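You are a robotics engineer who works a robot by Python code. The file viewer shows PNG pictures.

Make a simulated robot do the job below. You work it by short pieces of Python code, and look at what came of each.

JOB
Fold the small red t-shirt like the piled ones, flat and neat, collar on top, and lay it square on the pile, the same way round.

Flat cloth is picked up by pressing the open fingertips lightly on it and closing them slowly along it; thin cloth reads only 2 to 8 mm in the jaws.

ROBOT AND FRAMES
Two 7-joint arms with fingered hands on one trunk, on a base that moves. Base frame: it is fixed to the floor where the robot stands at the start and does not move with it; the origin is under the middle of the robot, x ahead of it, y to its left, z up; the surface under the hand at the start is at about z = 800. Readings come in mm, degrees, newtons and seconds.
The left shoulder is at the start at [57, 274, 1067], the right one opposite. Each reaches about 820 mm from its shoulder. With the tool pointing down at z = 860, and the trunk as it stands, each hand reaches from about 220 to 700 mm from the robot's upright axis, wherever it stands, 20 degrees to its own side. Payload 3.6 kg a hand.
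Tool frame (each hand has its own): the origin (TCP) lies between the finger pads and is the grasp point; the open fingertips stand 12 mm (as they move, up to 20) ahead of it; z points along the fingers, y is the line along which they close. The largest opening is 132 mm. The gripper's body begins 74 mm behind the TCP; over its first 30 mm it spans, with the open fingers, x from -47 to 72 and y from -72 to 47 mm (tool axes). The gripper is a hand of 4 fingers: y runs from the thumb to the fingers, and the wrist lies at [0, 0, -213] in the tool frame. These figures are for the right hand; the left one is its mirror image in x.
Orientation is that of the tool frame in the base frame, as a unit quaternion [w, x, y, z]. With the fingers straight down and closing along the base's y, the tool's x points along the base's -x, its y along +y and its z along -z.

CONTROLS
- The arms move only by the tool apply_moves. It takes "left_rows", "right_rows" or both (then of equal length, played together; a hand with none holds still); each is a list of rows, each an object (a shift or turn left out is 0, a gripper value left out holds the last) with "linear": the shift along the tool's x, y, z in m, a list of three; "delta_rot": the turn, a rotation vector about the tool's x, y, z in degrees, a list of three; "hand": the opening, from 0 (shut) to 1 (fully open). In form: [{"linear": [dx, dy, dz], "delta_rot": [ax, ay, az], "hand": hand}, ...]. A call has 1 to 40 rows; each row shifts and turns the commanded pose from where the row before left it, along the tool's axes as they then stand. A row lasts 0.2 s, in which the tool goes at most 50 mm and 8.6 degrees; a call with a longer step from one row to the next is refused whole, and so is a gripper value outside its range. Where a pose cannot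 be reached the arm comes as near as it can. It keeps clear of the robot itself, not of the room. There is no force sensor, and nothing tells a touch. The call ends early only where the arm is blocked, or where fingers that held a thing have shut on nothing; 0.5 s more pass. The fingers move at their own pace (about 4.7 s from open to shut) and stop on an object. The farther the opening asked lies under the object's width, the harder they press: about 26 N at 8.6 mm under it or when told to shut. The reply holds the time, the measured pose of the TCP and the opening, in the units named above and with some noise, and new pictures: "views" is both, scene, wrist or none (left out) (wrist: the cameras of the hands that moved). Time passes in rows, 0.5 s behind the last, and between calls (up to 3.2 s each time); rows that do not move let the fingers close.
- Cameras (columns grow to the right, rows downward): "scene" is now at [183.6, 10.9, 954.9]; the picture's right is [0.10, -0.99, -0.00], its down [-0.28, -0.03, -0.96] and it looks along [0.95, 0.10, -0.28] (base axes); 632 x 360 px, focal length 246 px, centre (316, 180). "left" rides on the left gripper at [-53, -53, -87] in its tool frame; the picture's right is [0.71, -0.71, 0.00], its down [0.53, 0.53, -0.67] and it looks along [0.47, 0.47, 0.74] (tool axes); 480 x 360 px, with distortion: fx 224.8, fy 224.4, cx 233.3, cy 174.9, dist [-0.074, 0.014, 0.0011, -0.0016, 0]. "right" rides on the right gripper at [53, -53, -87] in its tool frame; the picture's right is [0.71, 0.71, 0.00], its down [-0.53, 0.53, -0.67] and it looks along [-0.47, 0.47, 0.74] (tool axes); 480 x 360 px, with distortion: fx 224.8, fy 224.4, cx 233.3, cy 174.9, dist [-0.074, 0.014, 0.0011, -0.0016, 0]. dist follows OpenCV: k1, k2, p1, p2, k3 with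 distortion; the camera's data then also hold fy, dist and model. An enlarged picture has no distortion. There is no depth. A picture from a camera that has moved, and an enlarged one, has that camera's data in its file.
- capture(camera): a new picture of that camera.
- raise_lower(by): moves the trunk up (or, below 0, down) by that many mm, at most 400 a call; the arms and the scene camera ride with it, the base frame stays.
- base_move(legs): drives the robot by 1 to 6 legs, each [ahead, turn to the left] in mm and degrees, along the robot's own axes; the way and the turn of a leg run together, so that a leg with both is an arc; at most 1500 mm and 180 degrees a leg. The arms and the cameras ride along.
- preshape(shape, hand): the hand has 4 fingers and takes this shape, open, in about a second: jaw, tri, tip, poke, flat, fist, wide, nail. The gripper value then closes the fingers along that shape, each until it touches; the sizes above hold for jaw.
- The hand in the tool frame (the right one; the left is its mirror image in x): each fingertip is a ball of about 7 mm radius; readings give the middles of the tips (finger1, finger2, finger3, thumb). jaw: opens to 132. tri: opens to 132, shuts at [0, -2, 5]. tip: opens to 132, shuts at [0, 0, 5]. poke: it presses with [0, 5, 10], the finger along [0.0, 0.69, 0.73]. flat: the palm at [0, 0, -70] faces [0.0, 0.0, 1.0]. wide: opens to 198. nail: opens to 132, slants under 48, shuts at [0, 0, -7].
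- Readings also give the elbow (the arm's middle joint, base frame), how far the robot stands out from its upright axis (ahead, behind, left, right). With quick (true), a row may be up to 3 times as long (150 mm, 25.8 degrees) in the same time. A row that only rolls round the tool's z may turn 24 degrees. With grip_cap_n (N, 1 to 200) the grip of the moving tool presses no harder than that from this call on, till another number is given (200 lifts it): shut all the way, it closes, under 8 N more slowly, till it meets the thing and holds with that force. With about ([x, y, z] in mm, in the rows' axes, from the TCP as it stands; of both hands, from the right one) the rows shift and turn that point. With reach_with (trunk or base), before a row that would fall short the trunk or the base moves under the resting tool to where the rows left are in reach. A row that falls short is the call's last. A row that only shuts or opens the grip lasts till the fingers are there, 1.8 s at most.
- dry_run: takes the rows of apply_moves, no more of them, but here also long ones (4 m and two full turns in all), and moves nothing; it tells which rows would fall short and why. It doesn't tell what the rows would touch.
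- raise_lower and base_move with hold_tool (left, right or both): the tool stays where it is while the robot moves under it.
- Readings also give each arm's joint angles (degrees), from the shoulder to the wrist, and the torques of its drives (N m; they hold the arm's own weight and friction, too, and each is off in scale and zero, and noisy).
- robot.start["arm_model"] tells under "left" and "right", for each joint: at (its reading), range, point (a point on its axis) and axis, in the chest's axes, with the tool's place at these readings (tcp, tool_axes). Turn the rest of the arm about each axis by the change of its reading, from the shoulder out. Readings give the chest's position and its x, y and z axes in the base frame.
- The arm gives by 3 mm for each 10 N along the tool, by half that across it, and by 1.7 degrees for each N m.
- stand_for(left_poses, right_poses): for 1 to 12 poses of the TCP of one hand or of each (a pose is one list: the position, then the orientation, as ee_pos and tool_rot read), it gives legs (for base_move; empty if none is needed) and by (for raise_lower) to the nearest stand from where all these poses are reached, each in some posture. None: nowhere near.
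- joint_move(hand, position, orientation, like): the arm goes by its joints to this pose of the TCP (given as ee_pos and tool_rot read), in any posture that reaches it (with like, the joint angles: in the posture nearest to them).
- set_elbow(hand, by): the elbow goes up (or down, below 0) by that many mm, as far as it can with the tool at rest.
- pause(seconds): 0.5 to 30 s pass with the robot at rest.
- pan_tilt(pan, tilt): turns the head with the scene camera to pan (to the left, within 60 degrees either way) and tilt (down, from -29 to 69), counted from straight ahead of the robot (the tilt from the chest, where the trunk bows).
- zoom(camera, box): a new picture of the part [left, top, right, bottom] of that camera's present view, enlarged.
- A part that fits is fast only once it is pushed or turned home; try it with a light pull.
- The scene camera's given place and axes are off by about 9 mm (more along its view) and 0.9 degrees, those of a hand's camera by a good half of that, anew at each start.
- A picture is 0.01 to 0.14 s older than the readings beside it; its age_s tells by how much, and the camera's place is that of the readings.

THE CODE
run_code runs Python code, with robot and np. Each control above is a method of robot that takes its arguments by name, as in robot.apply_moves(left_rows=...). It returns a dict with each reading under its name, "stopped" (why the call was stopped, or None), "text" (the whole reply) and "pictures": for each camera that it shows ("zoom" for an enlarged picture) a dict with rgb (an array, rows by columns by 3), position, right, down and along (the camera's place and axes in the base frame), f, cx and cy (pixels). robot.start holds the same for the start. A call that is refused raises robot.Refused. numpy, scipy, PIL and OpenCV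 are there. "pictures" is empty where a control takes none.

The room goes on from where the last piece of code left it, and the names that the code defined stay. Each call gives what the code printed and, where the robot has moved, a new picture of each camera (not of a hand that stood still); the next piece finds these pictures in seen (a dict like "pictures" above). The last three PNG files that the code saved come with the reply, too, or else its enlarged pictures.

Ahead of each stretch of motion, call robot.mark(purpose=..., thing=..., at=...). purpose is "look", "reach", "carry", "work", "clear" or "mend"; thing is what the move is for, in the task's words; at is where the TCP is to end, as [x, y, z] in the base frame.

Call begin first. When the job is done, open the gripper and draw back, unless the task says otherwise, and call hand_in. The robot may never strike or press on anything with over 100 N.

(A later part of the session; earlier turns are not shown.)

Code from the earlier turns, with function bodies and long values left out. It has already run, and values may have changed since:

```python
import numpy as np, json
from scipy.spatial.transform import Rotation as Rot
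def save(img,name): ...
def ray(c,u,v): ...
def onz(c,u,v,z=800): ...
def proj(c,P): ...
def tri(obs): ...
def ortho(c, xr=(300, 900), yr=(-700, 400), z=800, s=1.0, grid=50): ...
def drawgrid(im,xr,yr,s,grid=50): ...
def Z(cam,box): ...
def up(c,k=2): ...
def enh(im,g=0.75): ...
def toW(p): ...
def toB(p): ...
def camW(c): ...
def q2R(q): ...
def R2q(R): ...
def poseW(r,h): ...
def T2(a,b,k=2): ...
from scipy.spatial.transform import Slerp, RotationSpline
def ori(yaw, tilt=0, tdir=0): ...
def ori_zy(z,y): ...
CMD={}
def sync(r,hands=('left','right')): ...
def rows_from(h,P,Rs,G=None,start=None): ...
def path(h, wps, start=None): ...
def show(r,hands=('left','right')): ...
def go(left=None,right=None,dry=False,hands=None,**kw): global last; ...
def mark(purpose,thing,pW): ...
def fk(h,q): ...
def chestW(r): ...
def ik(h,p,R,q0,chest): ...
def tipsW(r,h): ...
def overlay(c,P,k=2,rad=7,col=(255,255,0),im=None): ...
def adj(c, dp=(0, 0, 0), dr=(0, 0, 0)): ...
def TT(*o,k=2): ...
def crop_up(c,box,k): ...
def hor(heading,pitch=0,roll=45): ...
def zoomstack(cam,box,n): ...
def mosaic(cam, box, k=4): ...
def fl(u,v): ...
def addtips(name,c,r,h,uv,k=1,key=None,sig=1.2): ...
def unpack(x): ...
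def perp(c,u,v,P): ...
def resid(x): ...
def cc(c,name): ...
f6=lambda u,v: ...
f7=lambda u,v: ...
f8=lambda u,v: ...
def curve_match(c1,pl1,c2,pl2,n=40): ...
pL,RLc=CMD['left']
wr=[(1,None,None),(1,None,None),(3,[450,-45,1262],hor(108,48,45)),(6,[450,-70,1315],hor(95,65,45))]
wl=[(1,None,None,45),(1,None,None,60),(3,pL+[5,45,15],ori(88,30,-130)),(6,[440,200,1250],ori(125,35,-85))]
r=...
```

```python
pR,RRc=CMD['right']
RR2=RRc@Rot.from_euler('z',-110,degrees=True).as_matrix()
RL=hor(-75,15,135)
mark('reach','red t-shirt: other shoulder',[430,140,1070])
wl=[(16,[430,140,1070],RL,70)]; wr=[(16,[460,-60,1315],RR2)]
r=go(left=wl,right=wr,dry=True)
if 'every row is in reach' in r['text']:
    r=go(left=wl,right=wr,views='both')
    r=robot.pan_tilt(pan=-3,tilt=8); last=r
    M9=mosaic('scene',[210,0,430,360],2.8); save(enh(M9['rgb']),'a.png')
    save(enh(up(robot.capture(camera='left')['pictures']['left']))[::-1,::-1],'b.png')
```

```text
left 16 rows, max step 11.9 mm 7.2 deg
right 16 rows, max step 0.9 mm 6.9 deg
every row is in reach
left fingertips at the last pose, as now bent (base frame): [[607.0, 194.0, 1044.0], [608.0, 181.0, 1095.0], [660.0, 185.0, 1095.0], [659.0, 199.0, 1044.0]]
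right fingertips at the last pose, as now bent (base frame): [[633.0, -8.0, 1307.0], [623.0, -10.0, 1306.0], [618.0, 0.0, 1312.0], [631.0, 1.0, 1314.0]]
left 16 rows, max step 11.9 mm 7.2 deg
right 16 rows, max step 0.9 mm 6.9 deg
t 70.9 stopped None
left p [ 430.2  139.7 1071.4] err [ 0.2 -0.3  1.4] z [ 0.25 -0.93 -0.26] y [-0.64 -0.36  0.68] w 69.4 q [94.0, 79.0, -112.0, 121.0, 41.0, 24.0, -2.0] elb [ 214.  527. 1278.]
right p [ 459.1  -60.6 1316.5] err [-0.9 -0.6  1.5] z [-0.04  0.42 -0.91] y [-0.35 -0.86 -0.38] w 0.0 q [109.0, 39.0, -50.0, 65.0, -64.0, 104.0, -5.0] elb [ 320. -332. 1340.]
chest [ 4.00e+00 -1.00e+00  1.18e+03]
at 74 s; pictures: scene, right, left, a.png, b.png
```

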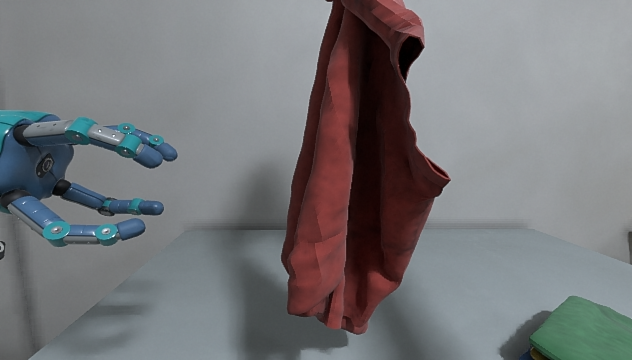

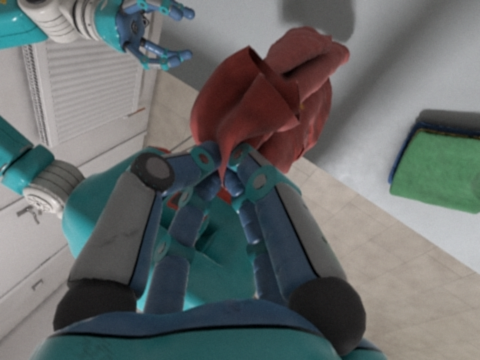

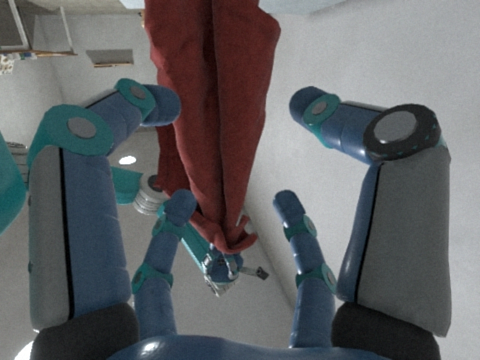

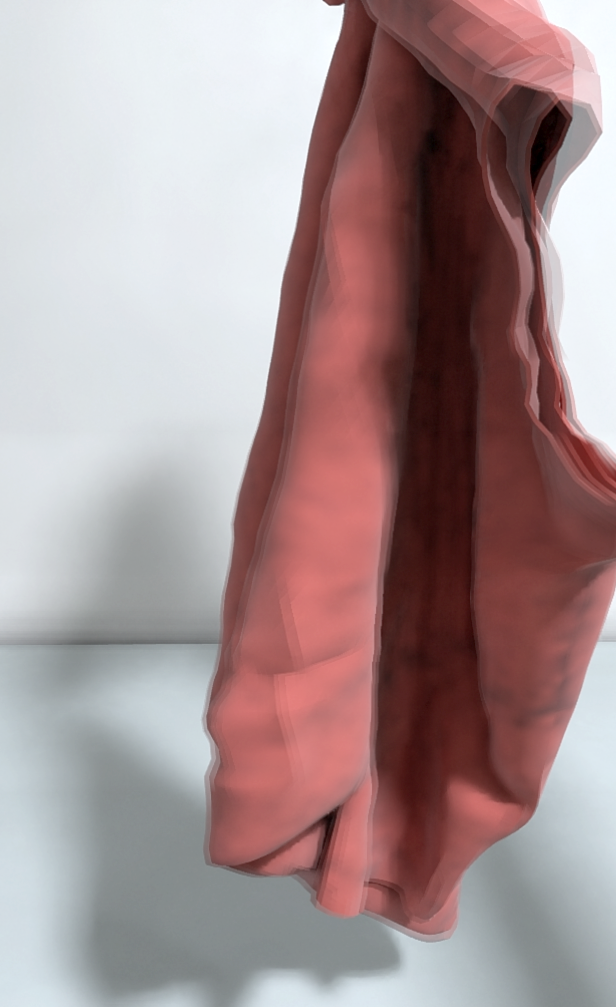

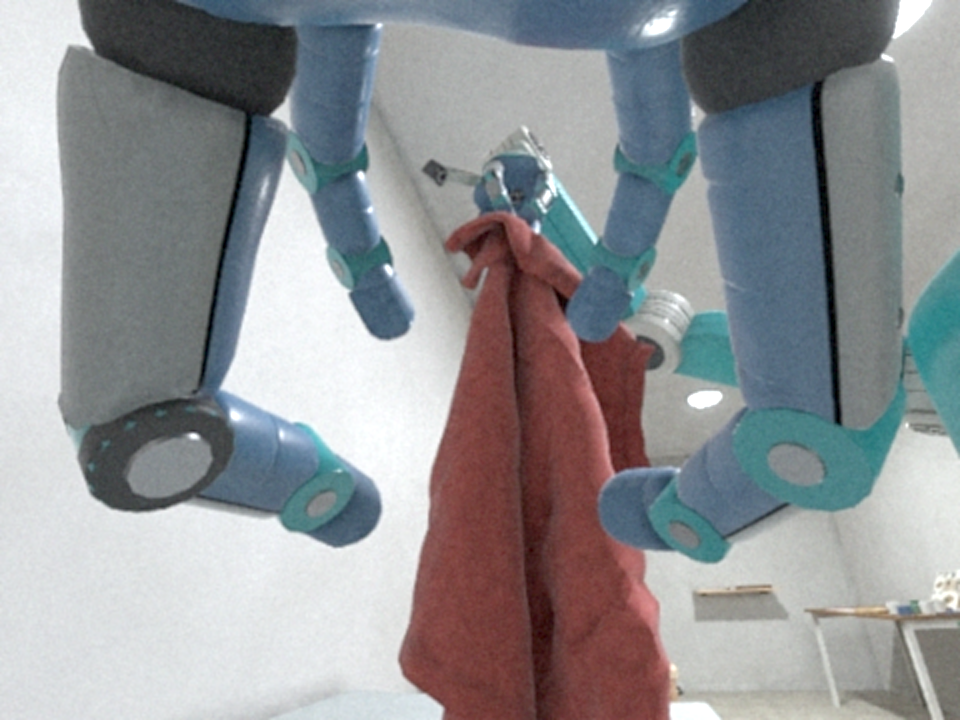

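```python
M9=mosaic('scene',[270,0,480,350],2.8); save(enh(M9['rgb']),'a.png')
ML9=mosaic('left',[110,0,310,290],3); save(enh(ML9['rgb'],0.6)[::-1,::-1],'b.png')
MR9=mosaic('right',[170,10,370,230],4); save(enh(MR9['rgb'],0.6),'c.png')
```

```text
at 74 s; pictures: a.png, b.png, c.png
```

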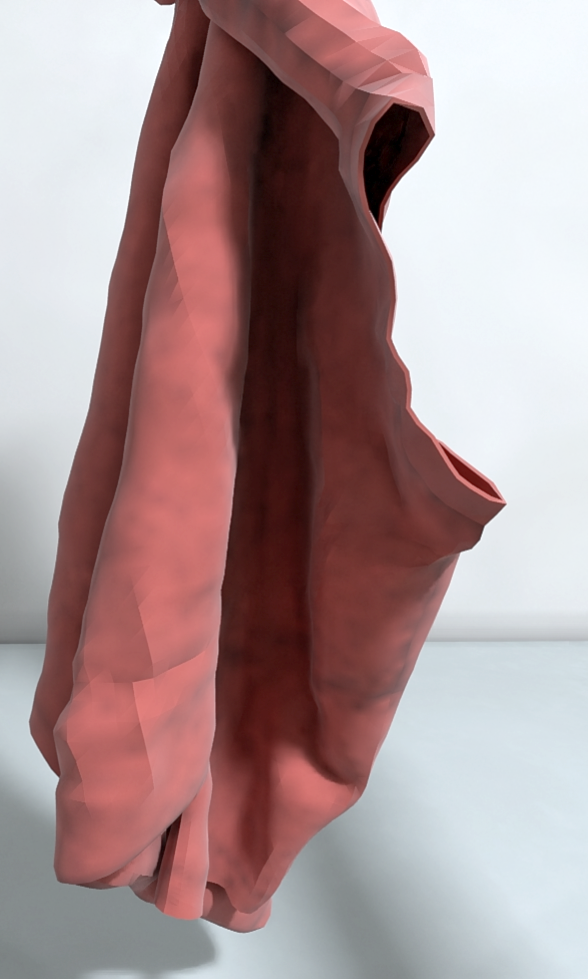

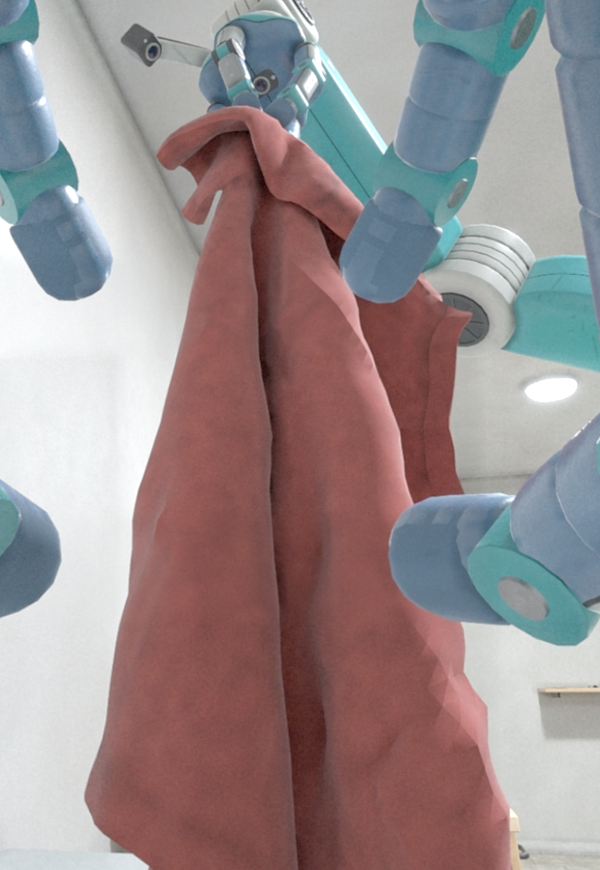

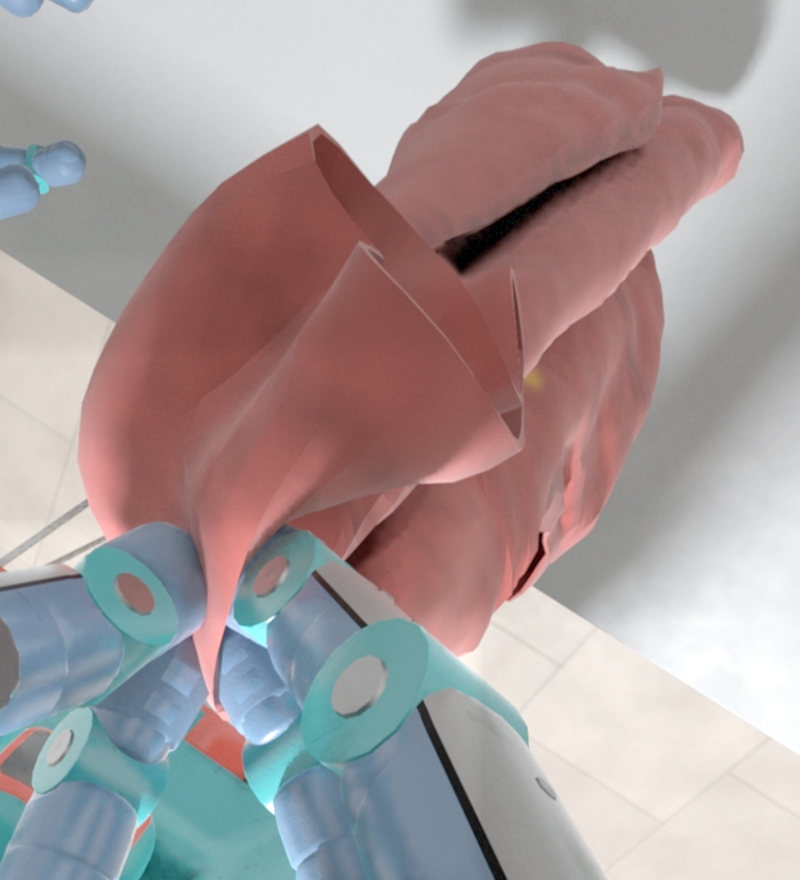

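```python
s9=cc(M9,'scene');l9=cc(ML9,'left');H9,W9=ML9['rgb'].shape[:2]
print('neck top',TT((s9,432,135),(l9,W9-1-472,H9-1-313),k=1))
pR,RRc=CMD['right']
RR3=Rot.from_euler('z',-115,degrees=True).as_matrix()@RRc
def ease(h,p,R,n,g=None):
    p0,R0=CMD[h]; s=np.arange(1,n+1)/n; s=0.35*s+0.65*(3*s*s-2*s**3)
    P=p0+s[:,None]*(np.array(p,float)-p0); Rs=Slerp([0,1],Rot.from_matrix([R0,R]))(np.clip(s,0,1)).as_matrix()
    return P,Rs,[None if g is None else g/132.]+[None]*(n-1)
wl=ease('left',[420,150,1020],hor(-72,5,135),22); wr=ease('right',[460,-60,1315],RR3,22)
r=go(left=wl,right=wr,dry=True)
if 'every row is in reach' in r['text']:
    mark('work','red t-shirt: turn the free shoulder to the left hand',[460,-60,1315])
    r=go(left=wl,right=wr)
    r=robot.pause(seconds=2.0); last=r
    M10=mosaic('scene',[140,0,450,350],2.8); save(enh(M10['rgb']),'a.png')
    ML10=mosaic('left',[110,0,350,290],3); save(enh(ML10['rgb'],0.6)[::-1,::-1],'b.png')
```

```text
neck top (array([ 362.6,  -88.5, 1188. ]), array([8.1, 8.1]))
left 22 rows, max step 3.1 mm 0.6 deg
right 22 rows, max step 0.0 mm 6.9 deg
every row is in reach
left fingertips at the last pose, as now bent (base frame): [[597.0, 200.0, 991.0], [598.0, 195.0, 1049.0], [655.0, 203.0, 1049.0], [655.0, 208.0, 991.0]]
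right fingertips at the last pose, as now bent (base frame): [[624.0, -14.0, 1307.0], [626.0, -5.0, 1307.0], [636.0, -4.0, 1311.0], [633.0, -16.0, 1314.0]]
left 22 rows, max step 3.1 mm 0.6 deg
right 22 rows, max step 0.0 mm 6.9 deg
t 78.9 stopped None
left p [ 420.   149.2 1020.3] err [ 0.  -0.8  0.3] z [ 0.31 -0.95 -0.09] y [-0.65 -0.28  0.7 ] w 69.4 q [72.0, 77.0, -101.0, 119.0, 53.0, 31.0, -26.0] elb [ 212.  540. 1208.]
right p [ 459.1  -61.1 1316.6] err [-0.9 -1.1  1.6] z [ 0.39 -0.14 -0.91] y [-0.63  0.68 -0.38] w 0.0 q [131.0, 36.0, -79.0, 75.0, -74.0, 103.0, 111.0] elb [ 268. -285. 1425.]
chest [ 4.00e+00 -1.00e+00  1.18e+03]
at 81 s; pictures: scene, right, left, a.png, b.png
```

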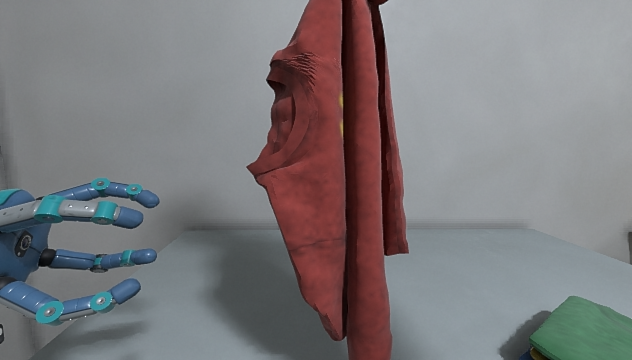

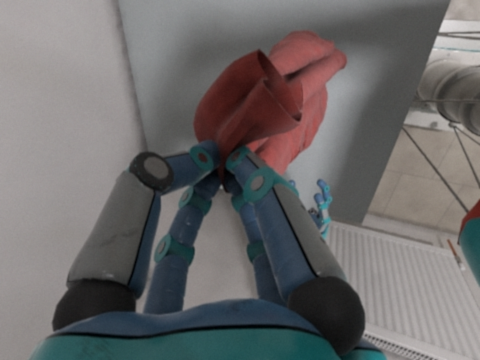

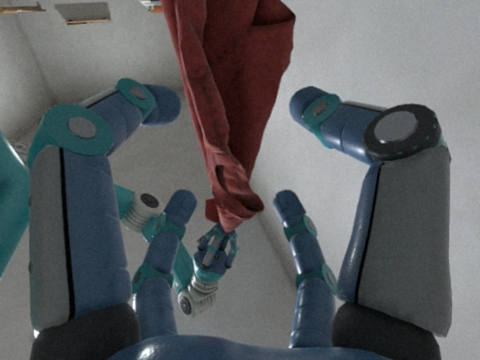

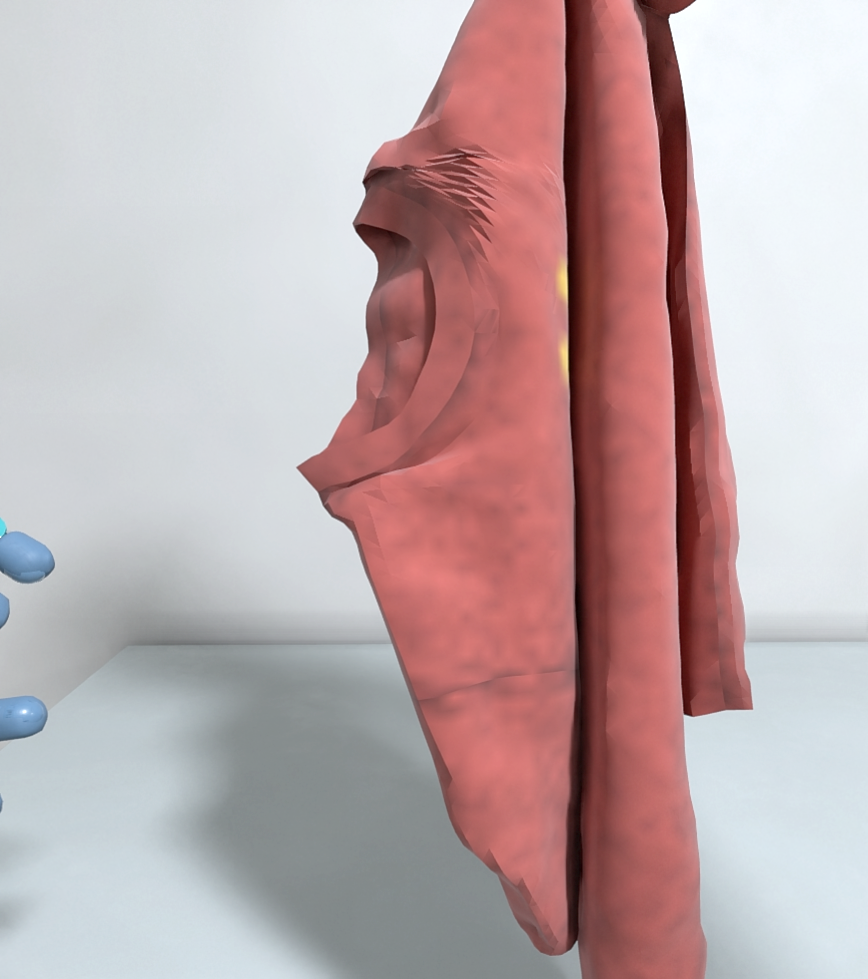

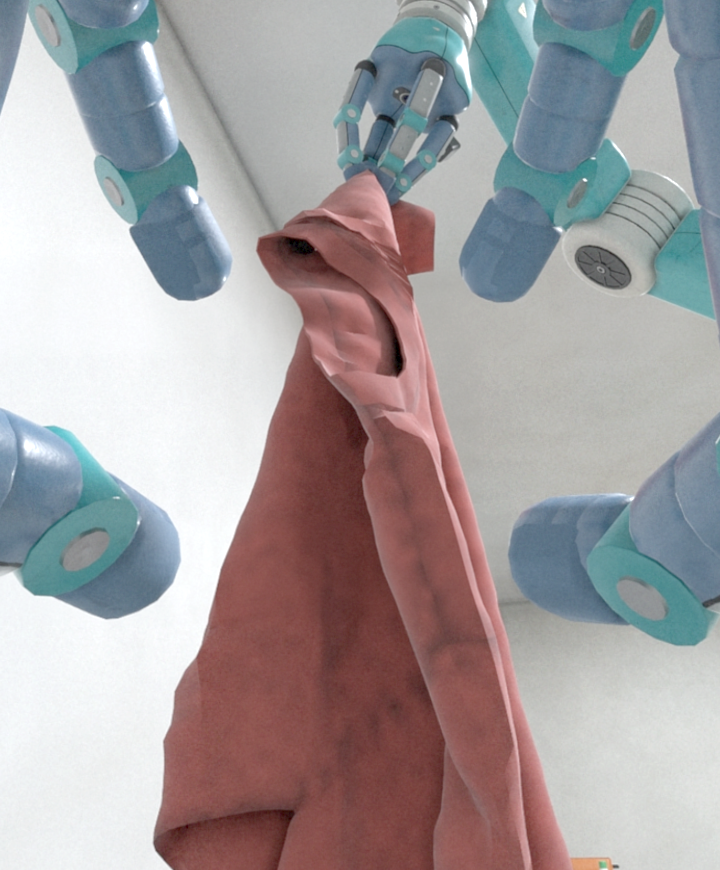

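```python
s10=cc(M10,'scene');l10=cc(ML10,'left');H10,W10=ML10['rgb'].shape[:2]
f10=lambda u,v:(l10,W10-1-u,H10-1-v)
print('shoulder',TT((s10,420,700),f10(450,645),k=1))
print('collar low',TT((s10,297,467),f10(375,405),k=1),TT((s10,297,467),f10(330,375),k=1))
print('collar top',TT((s10,355,225),f10(262,240),k=1))
print(curve_match(s10,[(355,530),(390,630),(420,700),(445,780),(460,835)],l10,[f10(u,v)[1:] for u,v in [(385,420),(405,480),(430,570),(455,645),(480,730),(495,800),(490,860)]]))
print(proj(s10,tipsW(last,'left')).round())
```

```text
shoulder (array([ 429.3,    2.7, 1008.1]), array([5.6, 5.6]))
collar low (array([ 442.7,   46.9, 1083.9]), array([3.7, 3.7])) (array([ 455.8,   53.2, 1087.5]), array([2.3, 2.3]))
collar top (array([ 496.5,   35.4, 1185.8]), array([0.5, 0.5]))
[(array([ 439.,   26., 1064.]), 0.9), (array([ 433.,   13., 1028.]), 0.2), (array([4.280e+02, 1.000e+00, 1.004e+03]), 0.6), (array([425.,  -9., 972.]), 0.3), (array([426., -15., 955.]), 4.4)]
[[-26. 775.]
 [-19. 598.]
 [ 29. 556.]
 [ 25. 701.]]
at 81 s; pictures: none, as the robot has not moved
```

```python
RL=hor(-76,-8,135)
pg=np.array([427,0,999.])+RL[:,2]*14
mark('reach','red t-shirt shoulder',pg)
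w=[(5,pg-RL[:,2]*50,RL,54),(4,pg,None)]
r=go(left=w,dry=True)
if 'every row is in reach' in r['text']:
    r=go(left=w,views='both')
    save(enh(up(Z('left',[120,30,360,210])),0.6)[::-1,::-1],'a.png')
    save(enh(up(Z('scene',[190,170,400,320]))),'b.png')
```

```text
left 9 rows, max step 29.5 mm 2.7 deg
every row is in reach
left fingertips at the last pose, as now bent (base frame): [[578.0, 33.0, 974.0], [577.0, 41.0, 1031.0], [635.0, 45.0, 1031.0], [636.0, 36.0, 974.0]]
left 9 rows, max step 29.5 mm 2.7 deg
t 83.3 stopped None
left p [ 430.2  -13.9 1002.9] err [-0.1 -0.5  2. ] z [ 0.24 -0.96  0.14] y [-0.71 -0.08  0.7 ] w 52.9 q [61.0, 46.0, -88.0, 105.0, 66.0, 30.0, -46.0] elb [ 290.  440. 1091.]
chest [   4.   -0. 1181.]
at 84 s; pictures: scene, left, a.png, b.png
```

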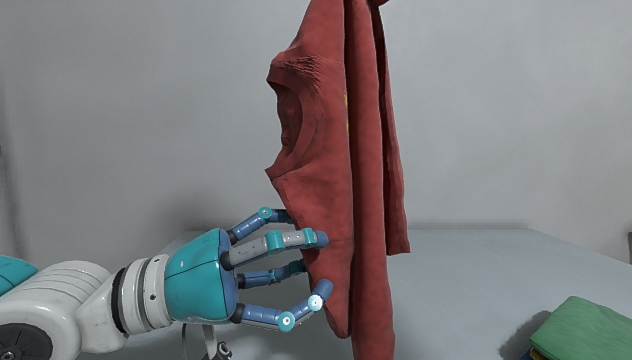

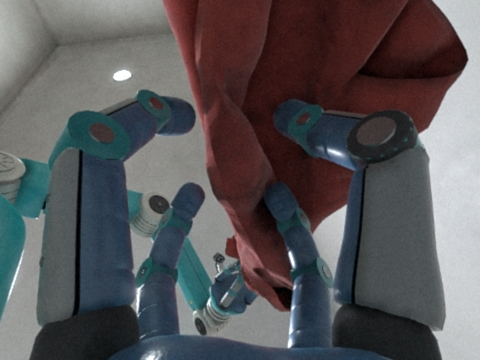

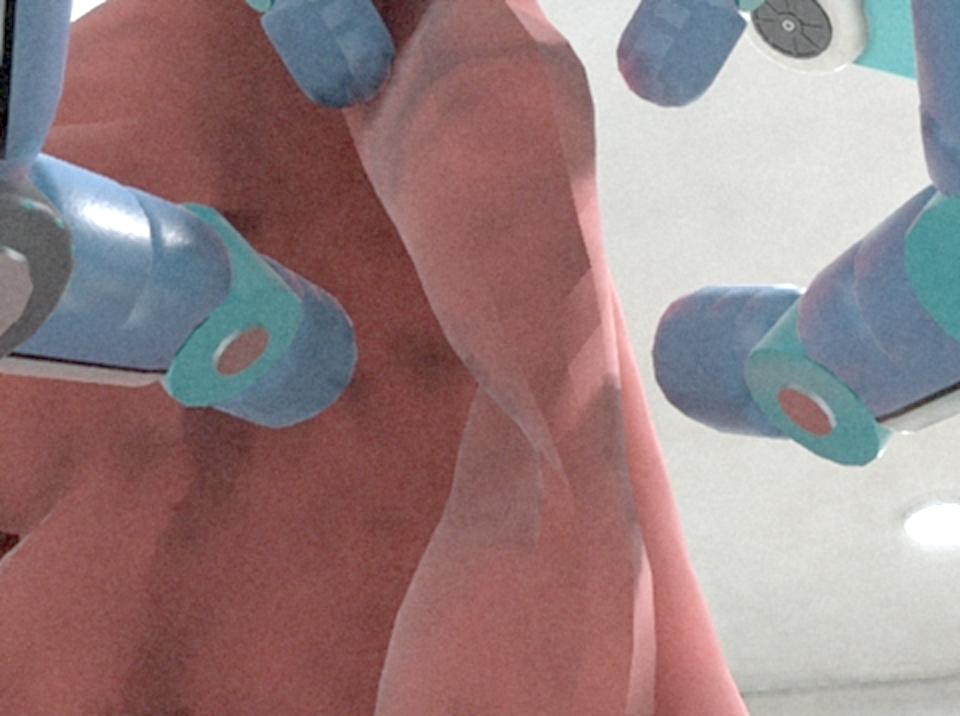

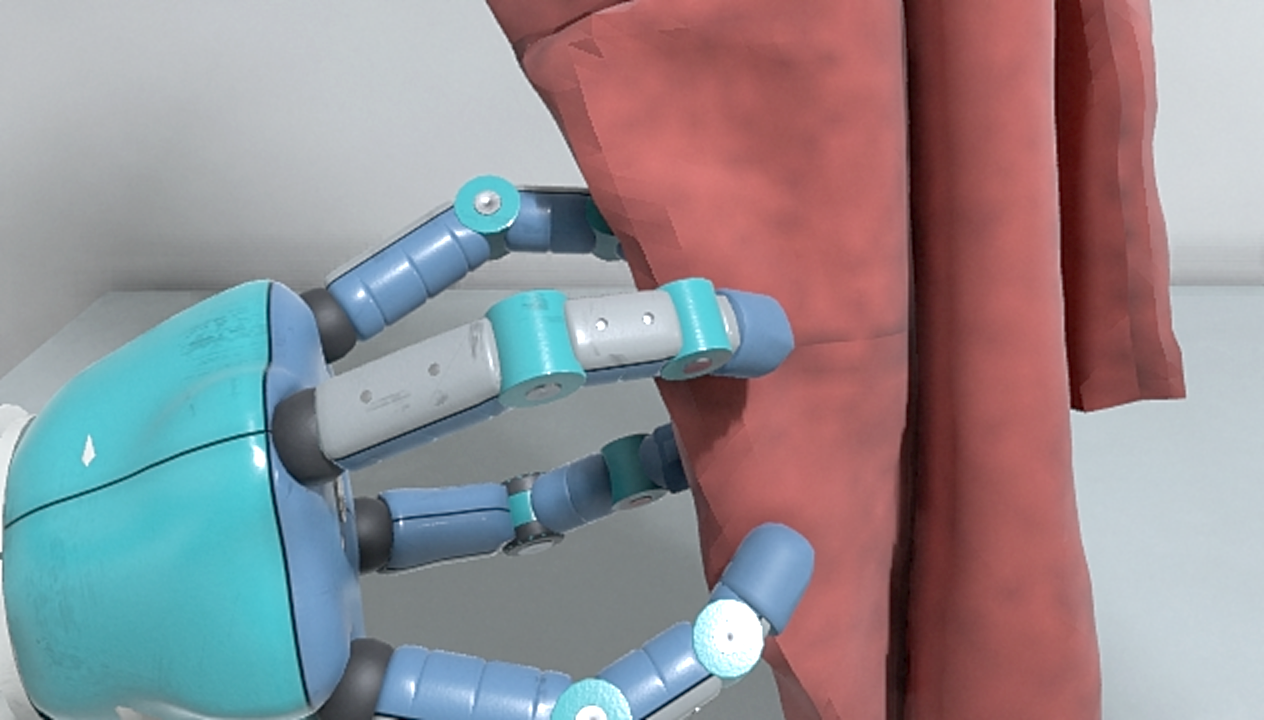

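```python
r=go(left=[(1,None,None,0),(1,None,None,0),(1,None,None)],views='both')
print(r['left_fingertips'])
save(enh(up(Z('left',[120,30,360,210])),0.6)[::-1,::-1],'a.png')
save(enh(up(Z('scene',[190,170,400,320]))),'b.png')
```

```text
left 3 rows, max step 0.0 mm 0.0 deg
t 86.6 stopped None
left p [ 430.3  -13.7 1002.9] err [-0.  -0.3  2. ] z [ 0.24 -0.96  0.14] y [-0.71 -0.08  0.7 ] w 0.0 q [61.0, 46.0, -87.0, 105.0, 66.0, 30.0, -46.0] elb [ 289.  441. 1091.]
chest [ 4.000e+00 -1.000e+00  1.181e+03]
[[-7.4, 0.1, 9.6], [0.9, 9.0, 6.9], [7.8, -0.2, 8.0], [0.6, -6.7, 7.8]]
at 87 s; pictures: scene, left, a.png, b.png
```

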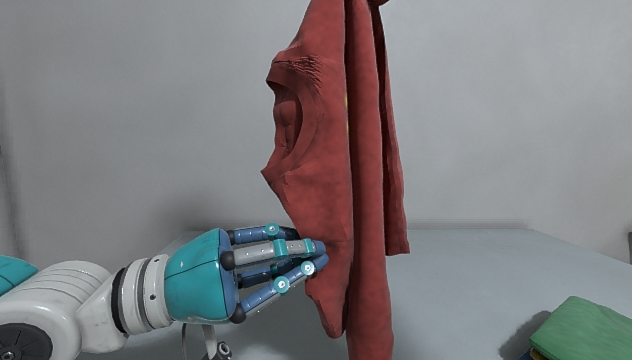

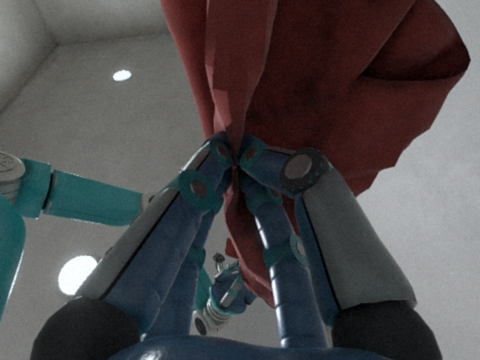

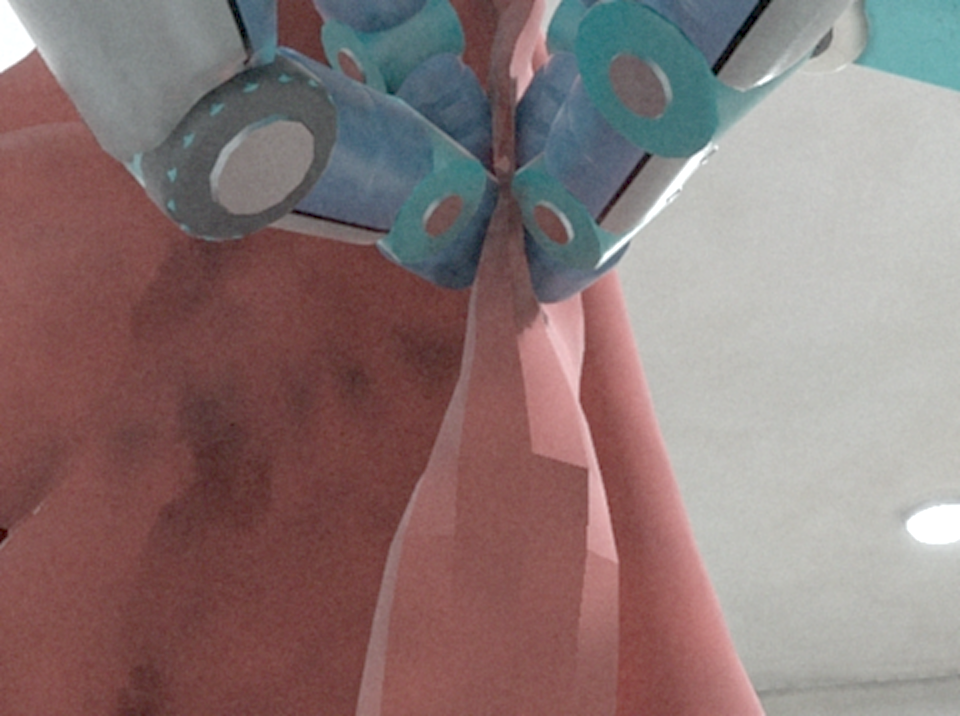

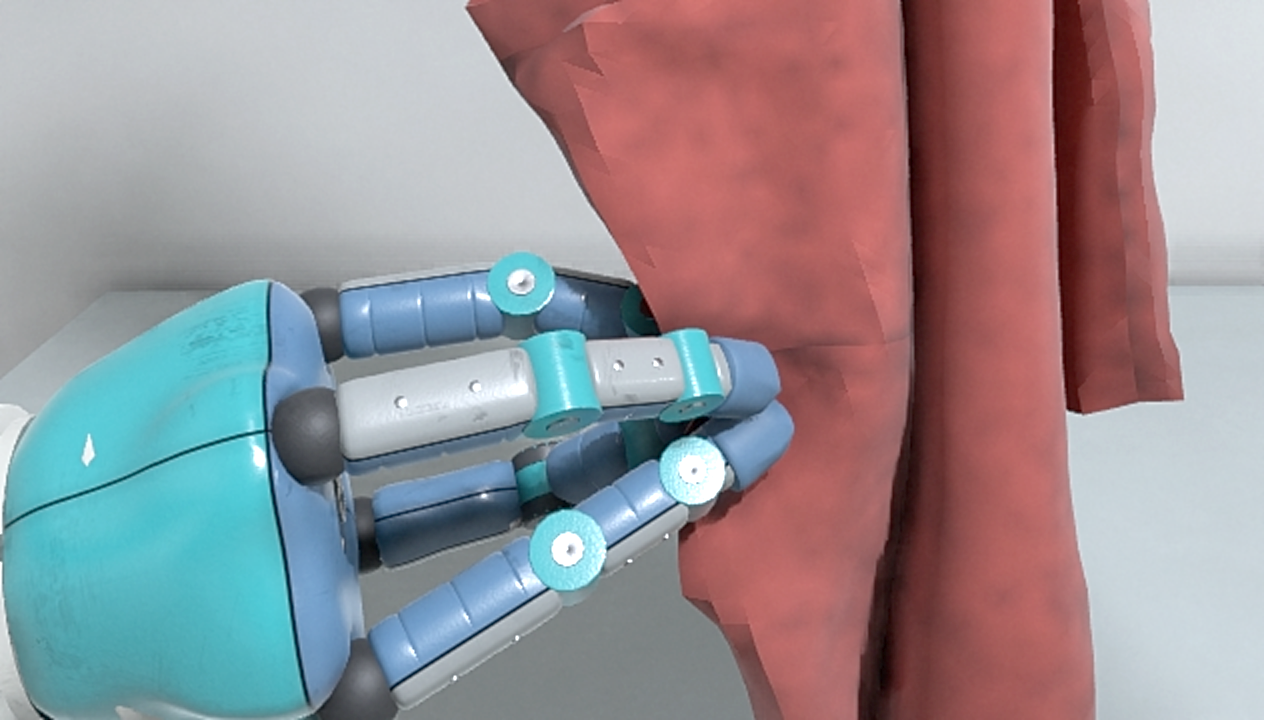

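```python
def hold(h,fwd,pitch=72):
    R=hor(-90,pitch,135) if h=='left' else hor(90,pitch,45)
    return Rot.from_euler('y',-fwd,degrees=True).as_matrix()@R
pL,RLc=CMD['left'];pR,RRc=CMD['right']
n=22; s=np.arange(1,n+1)/n; s=0.35*s+0.65*(3*s*s-2*s**3); s=np.clip(s,0,1)
m0=(pL+pR)/2; m1=np.array([520,0,1260.]); d0=pL-pR; L0=np.linalg.norm(d0); print(L0)
d1=np.array([0,1,0.]); rv=np.cross(d0/L0,d1); ang=np.arccos(d0@d1/L0); rv=rv/np.linalg.norm(rv)*ang
D=np.array([Rot.from_rotvec(rv*t).apply(d0/L0)*(L0+(306-L0)*min(1,3*t)) for t in s]); Mm=m0+s[:,None]*(m1-m0)
wl=(Mm+D/2,Slerp([0,1],Rot.from_matrix([RLc,hold('left',15)]))(s).as_matrix(),None)
wr=(Mm-D/2,Slerp([0,1],Rot.from_matrix([RRc,hold('right',15)]))(s).as_matrix(),None)
r=go(left=wl,right=wr,dry=True)
if 'every row is in reach' in r['text']:
    mark('work','red t-shirt: spread it by the shoulders',m1+[0,153,0])
    r=go(left=wl,right=wr,views='both')
    M11=mosaic('scene',[110,0,520,350],2.8); save(enh(M11['rgb']),'a.png')
```

```text
318.8636121864207
left 22 rows, max step 20.1 mm 4.8 deg
right 22 rows, max step 8.8 mm 1.7 deg
every row is in reach
left fingertips at the last pose, as now bent (base frame): [[722.0, 193.0, 1249.0], [718.0, 184.0, 1255.0], [729.0, 183.0, 1257.0], [731.0, 193.0, 1254.0]]
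right fingertips at the last pose, as now bent (base frame): [[666.0, -111.0, 1250.0], [666.0, -104.0, 1254.0], [677.0, -104.0, 1258.0], [675.0, -116.0, 1255.0]]
left 22 rows, max step 20.1 mm 4.8 deg
right 22 rows, max step 8.8 mm 1.7 deg
t 91.8 stopped None
left p [ 520.1  152.9 1261.4] err [ 0.1 -0.1  1.4] z [ 0.25 -0.31 -0.92] y [-0.74 -0.68  0.03] w 0.0 q [149.0, 47.0, -139.0, 80.0, -16.0, 61.0, 66.0] elb [ 202.  338. 1472.]
right p [ 519.6 -153.4 1260.5] err [-0.4 -0.4  0.5] z [ 0.24  0.31 -0.92] y [-0.74  0.67  0.03] w 0.0 q [110.0, 56.0, -71.0, 80.0, -66.0, 87.0, 95.0] elb [ 284. -414. 1349.]
chest [ 4.00e+00 -1.00e+00  1.18e+03]
at 92 s; pictures: scene, right, left, a.png
```

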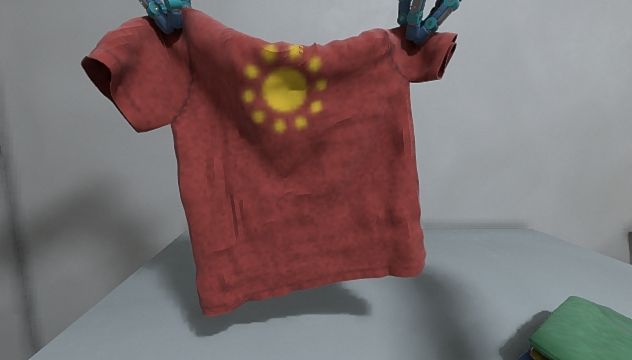

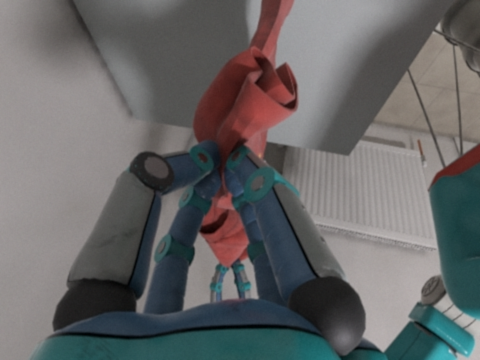

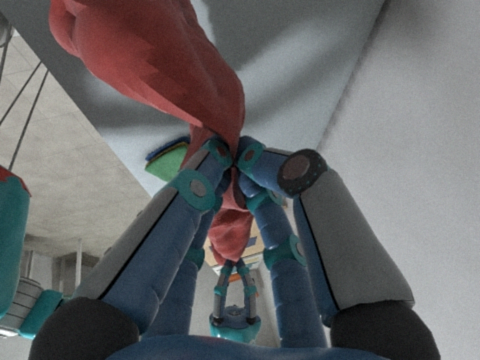

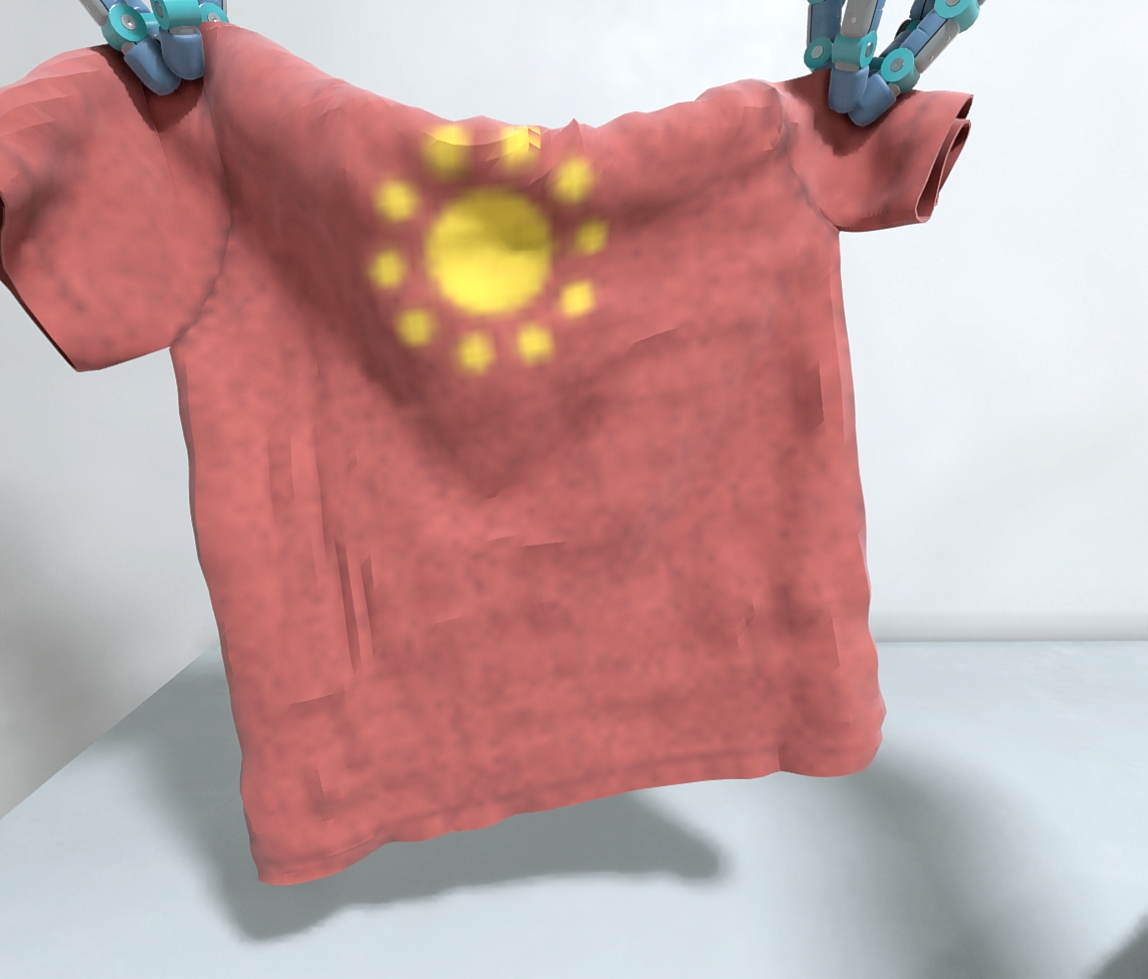

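```python
r11=last
s11=cc(M11,'scene')
def onx(c,u,v,x): d=ray(c,u,v);p=c['position'];return p+d*(x-p[0])/d[0]
for nm,(u,v) in dict(hemL=(260,882),hemR=(878,765),pitL=(172,347),pitR=(838,232),sun=(488,252),shL=(205,25),shR=(775,85)).items(): print(nm,onx(s11,u,v,522).round())
a=mosaic('right',[170,0,330,290],3.3); b=mosaic('left',[30,0,300,290],3.3)
save(np.hstack([enh(a['rgb'])[::-1,::-1],enh(b['rgb'],0.6)[::-1,::-1]]),'a.png')
```

```text
hemL [522. 132. 858.]
hemR [ 522. -195.  926.]
pitL [ 522.  163. 1133.]
pitR [ 522. -149. 1198.]
sun [ 522.   17. 1182.]
shL [ 522.  141. 1272.]
shR [ 522. -113. 1261.]
at 92 s; pictures: a.png
```

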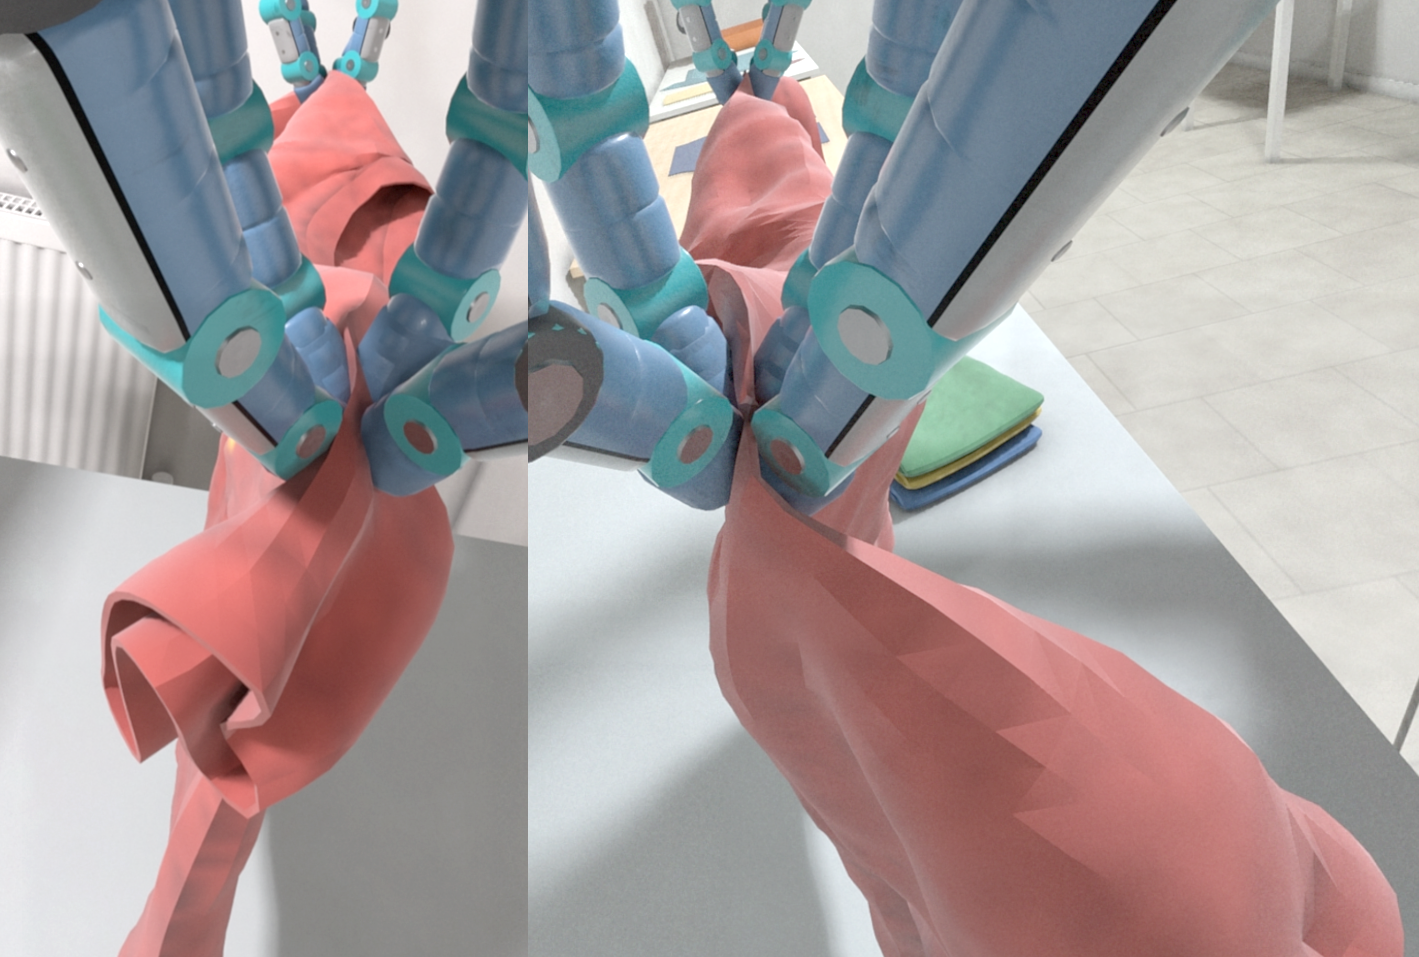

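```python
def lay_wps(h,key):
    out=[]
    for n,x,z,al,fw in key:
        a=np.radians(al)
        p=np.array([x,150.,z]) if h=='left' else np.array([x+61*np.sin(a),-150.,max(z-61*np.cos(a),z if al>=89 else 0)])
        out.append((n,p,hold(h,fw,70)))
    return out
key1=[(7,660,1250,0,40),(6,750,1222,0,58),(3,735,1195,2,56),(3,685,1168,4,50),(4,600,1110,7,40),(5,490,1020,16,28)]
key2=[(5,390,920,32,18),(4,320,850,62,10),(3,288,826,90,6)]
r=go(left=lay_wps('left',key1+key2),right=lay_wps('right',key1+key2),dry=True)
```

```text
left 40 rows, max step 28.9 mm 3.6 deg
right 40 rows, max step 27.2 mm 3.6 deg
every row is in reach
left fingertips at the last pose, as now bent (base frame): [[493.0, 232.0, 815.0], [489.0, 223.0, 821.0], [501.0, 220.0, 821.0], [501.0, 231.0, 819.0]]
right fingertips at the last pose, as now bent (base frame): [[494.0, -76.0, 818.0], [494.0, -68.0, 823.0], [506.0, -68.0, 824.0], [504.0, -81.0, 821.0]]
at 92 s; pictures: scene
```

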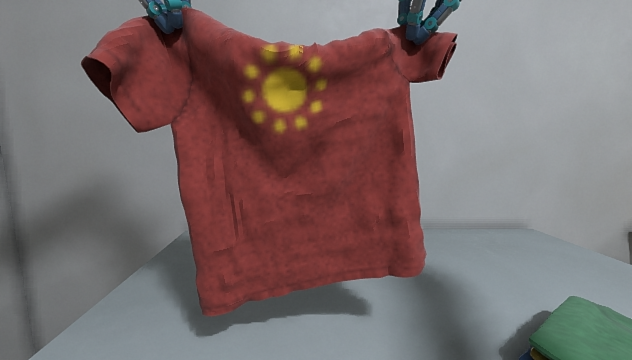

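```python
def lay_wps(h,key):
    out=[]
    for n,x,z,al,fw in key:
        a=np.radians(al)
        p=np.array([x,150.,z]) if h=='left' else np.array([x+61*np.sin(a),-150.,z-61*np.cos(a)])
        R=hold(h,fw,70)
        if h=='left': R=Rot.from_rotvec(R[:,2]*np.radians(18)).as_matrix()@R
        out.append((n,p,R))
    return out
key0=[(3,550,1259,0,20),(6,690,1248,0,45),(5,750,1235,0,58)]
mark('work','red t-shirt: lay it flat, front down',[288,150,826])
r=go(left=lay_wps('left',key0),right=lay_wps('right',key0),dry=True)
if 'every row is in reach' in r['text']:
    r=go(left=lay_wps('left',key0),right=lay_wps('right',key0),views='both')
    r=robot.pan_tilt(pan=0,tilt=25); last=r
    M12=mosaic('scene',[190,0,440,250],3.5); save(enh(M12['rgb']),'a.png')
```

```text
left 14 rows, max step 27.5 mm 6.8 deg
right 14 rows, max step 28.2 mm 4.2 deg
every row is in reach
left fingertips at the last pose, as now bent (base frame): [[958.0, 148.0, 1228.0], [949.0, 141.0, 1227.0], [954.0, 136.0, 1237.0], [958.0, 146.0, 1238.0]]
right fingertips at the last pose, as now bent (base frame): [[900.0, -151.0, 1164.0], [897.0, -142.0, 1166.0], [903.0, -142.0, 1176.0], [903.0, -154.0, 1174.0]]
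left 14 rows, max step 27.5 mm 6.8 deg
right 14 rows, max step 28.2 mm 4.2 deg
t 96.2 stopped None
left p [ 749.7  150.4 1236. ] err [-0.3  0.4  1. ] z [ 0.8  -0.34 -0.49] y [-0.6  -0.43 -0.68] w 0.0 q [120.0, 40.0, -123.0, 56.0, -45.0, 22.0, 44.0] elb [ 308.  326. 1362.]
right p [ 748.8 -150.6 1173.6] err [-1.2 -0.6 -0.4] z [ 0.79  0.34 -0.5 ] y [-0.58  0.66 -0.47] w 0.0 q [95.0, 44.0, -77.0, 62.0, -102.0, 37.0, 82.0] elb [ 334. -377. 1257.]
chest [   4.   -0. 1180.]
at 98 s; pictures: scene, right, left, a.png
```

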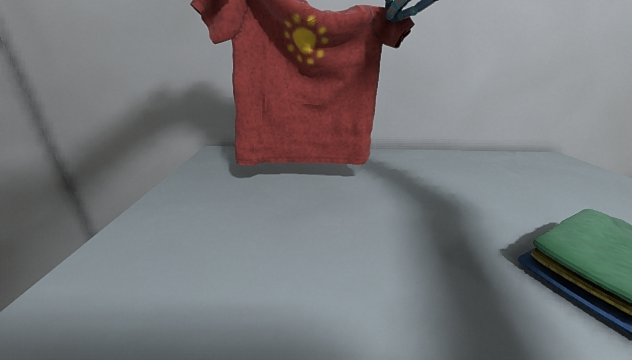

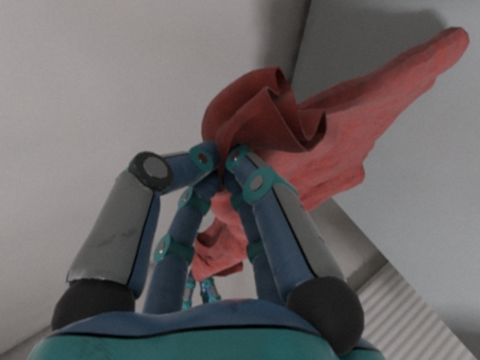

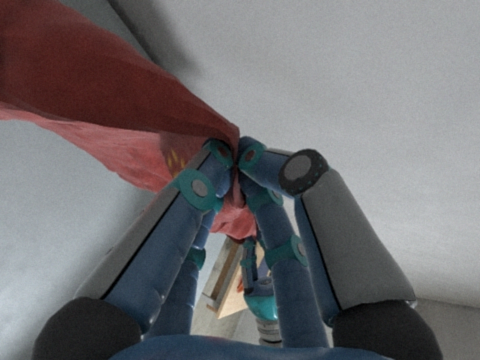

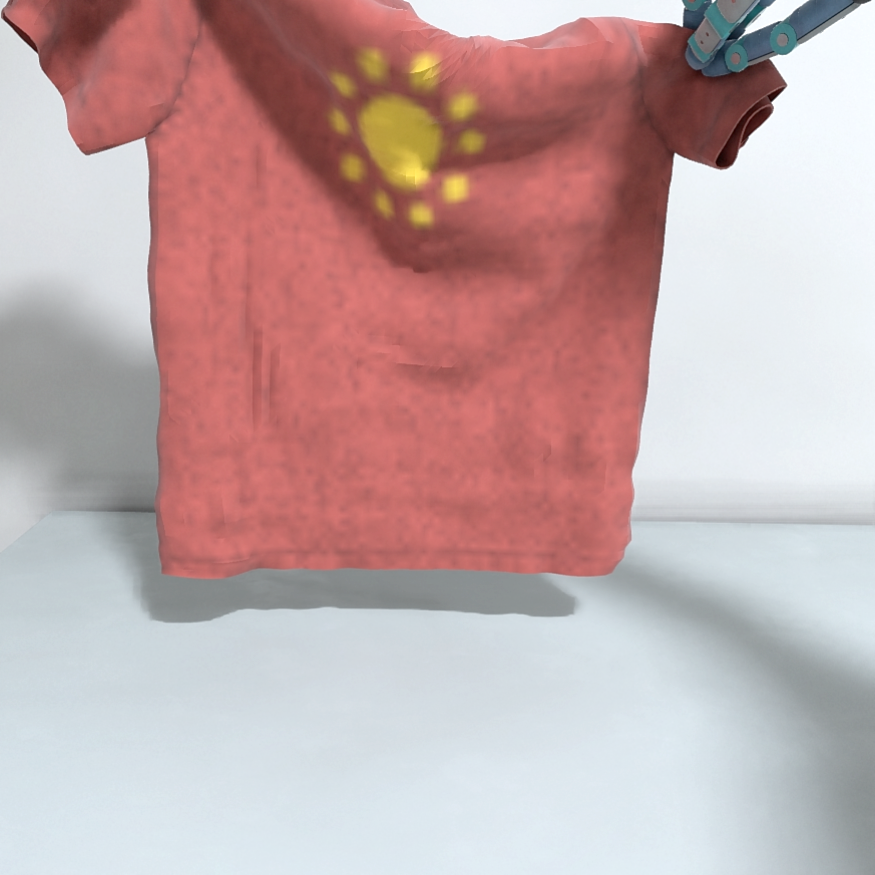

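```python
s12=cc(M12,'scene')
for nm,(u,v) in dict(hemL=(162,574),hemR=(615,573),pitL=(147,137),pitR=(674,152)).items(): print(nm,onx(s12,u,v,765).round())
print('tri',TT((s12,615,573),(cc(seen['right'],'right'),467,36),k=1))
key1=[(3,748,1190,0,57),(3,705,1158,3,52),(4,615,1100,7,42),(5,495,1015,16,28)]
def lay2(h,key,dy=-12):
    return [(n,p+np.array([0,dy,0]),R) for n,p,R in lay_wps(h,key)]
r=go(left=lay2('left',key1),right=lay2('right',key1),views='both')
r=robot.pan_tilt(pan=0,tilt=48); last=r
M13=mosaic('scene',[120,0,510,260],2.5); save(enh(M13['rgb']),'a.png')
```

```text
hemL [765. 199. 843.]
hemR [ 765. -130.  855.]
pitL [ 765.  178. 1121.]
pitR [ 765. -134. 1122.]
tri (array([ 760.5, -129.2,  856.4]), array([0.5, 0.5]))
left 15 rows, max step 30.6 mm 2.8 deg
right 15 rows, max step 28.5 mm 2.8 deg
t 101.0 stopped None
left p [ 495.   138.5 1016.2] err [0.  0.5 1.2] z [ 0.45 -0.34 -0.83] y [-0.86 -0.43 -0.29] w 0.0 q [125.0, 53.0, -131.0, 117.0, -108.0, 20.0, 123.0] elb [ 274.  388. 1385.]
right p [ 508.8 -162.3  957.5] err [-3.  -0.3  1.1] z [ 0.44  0.34 -0.83] y [-0.74  0.67 -0.11] w 0.0 q [80.0, 62.0, -85.0, 113.0, -114.0, 47.0, 119.0] elb [ 281. -481. 1213.]
chest [   3.   -0. 1180.]
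at 102 s; pictures: scene, right, left, a.png
```

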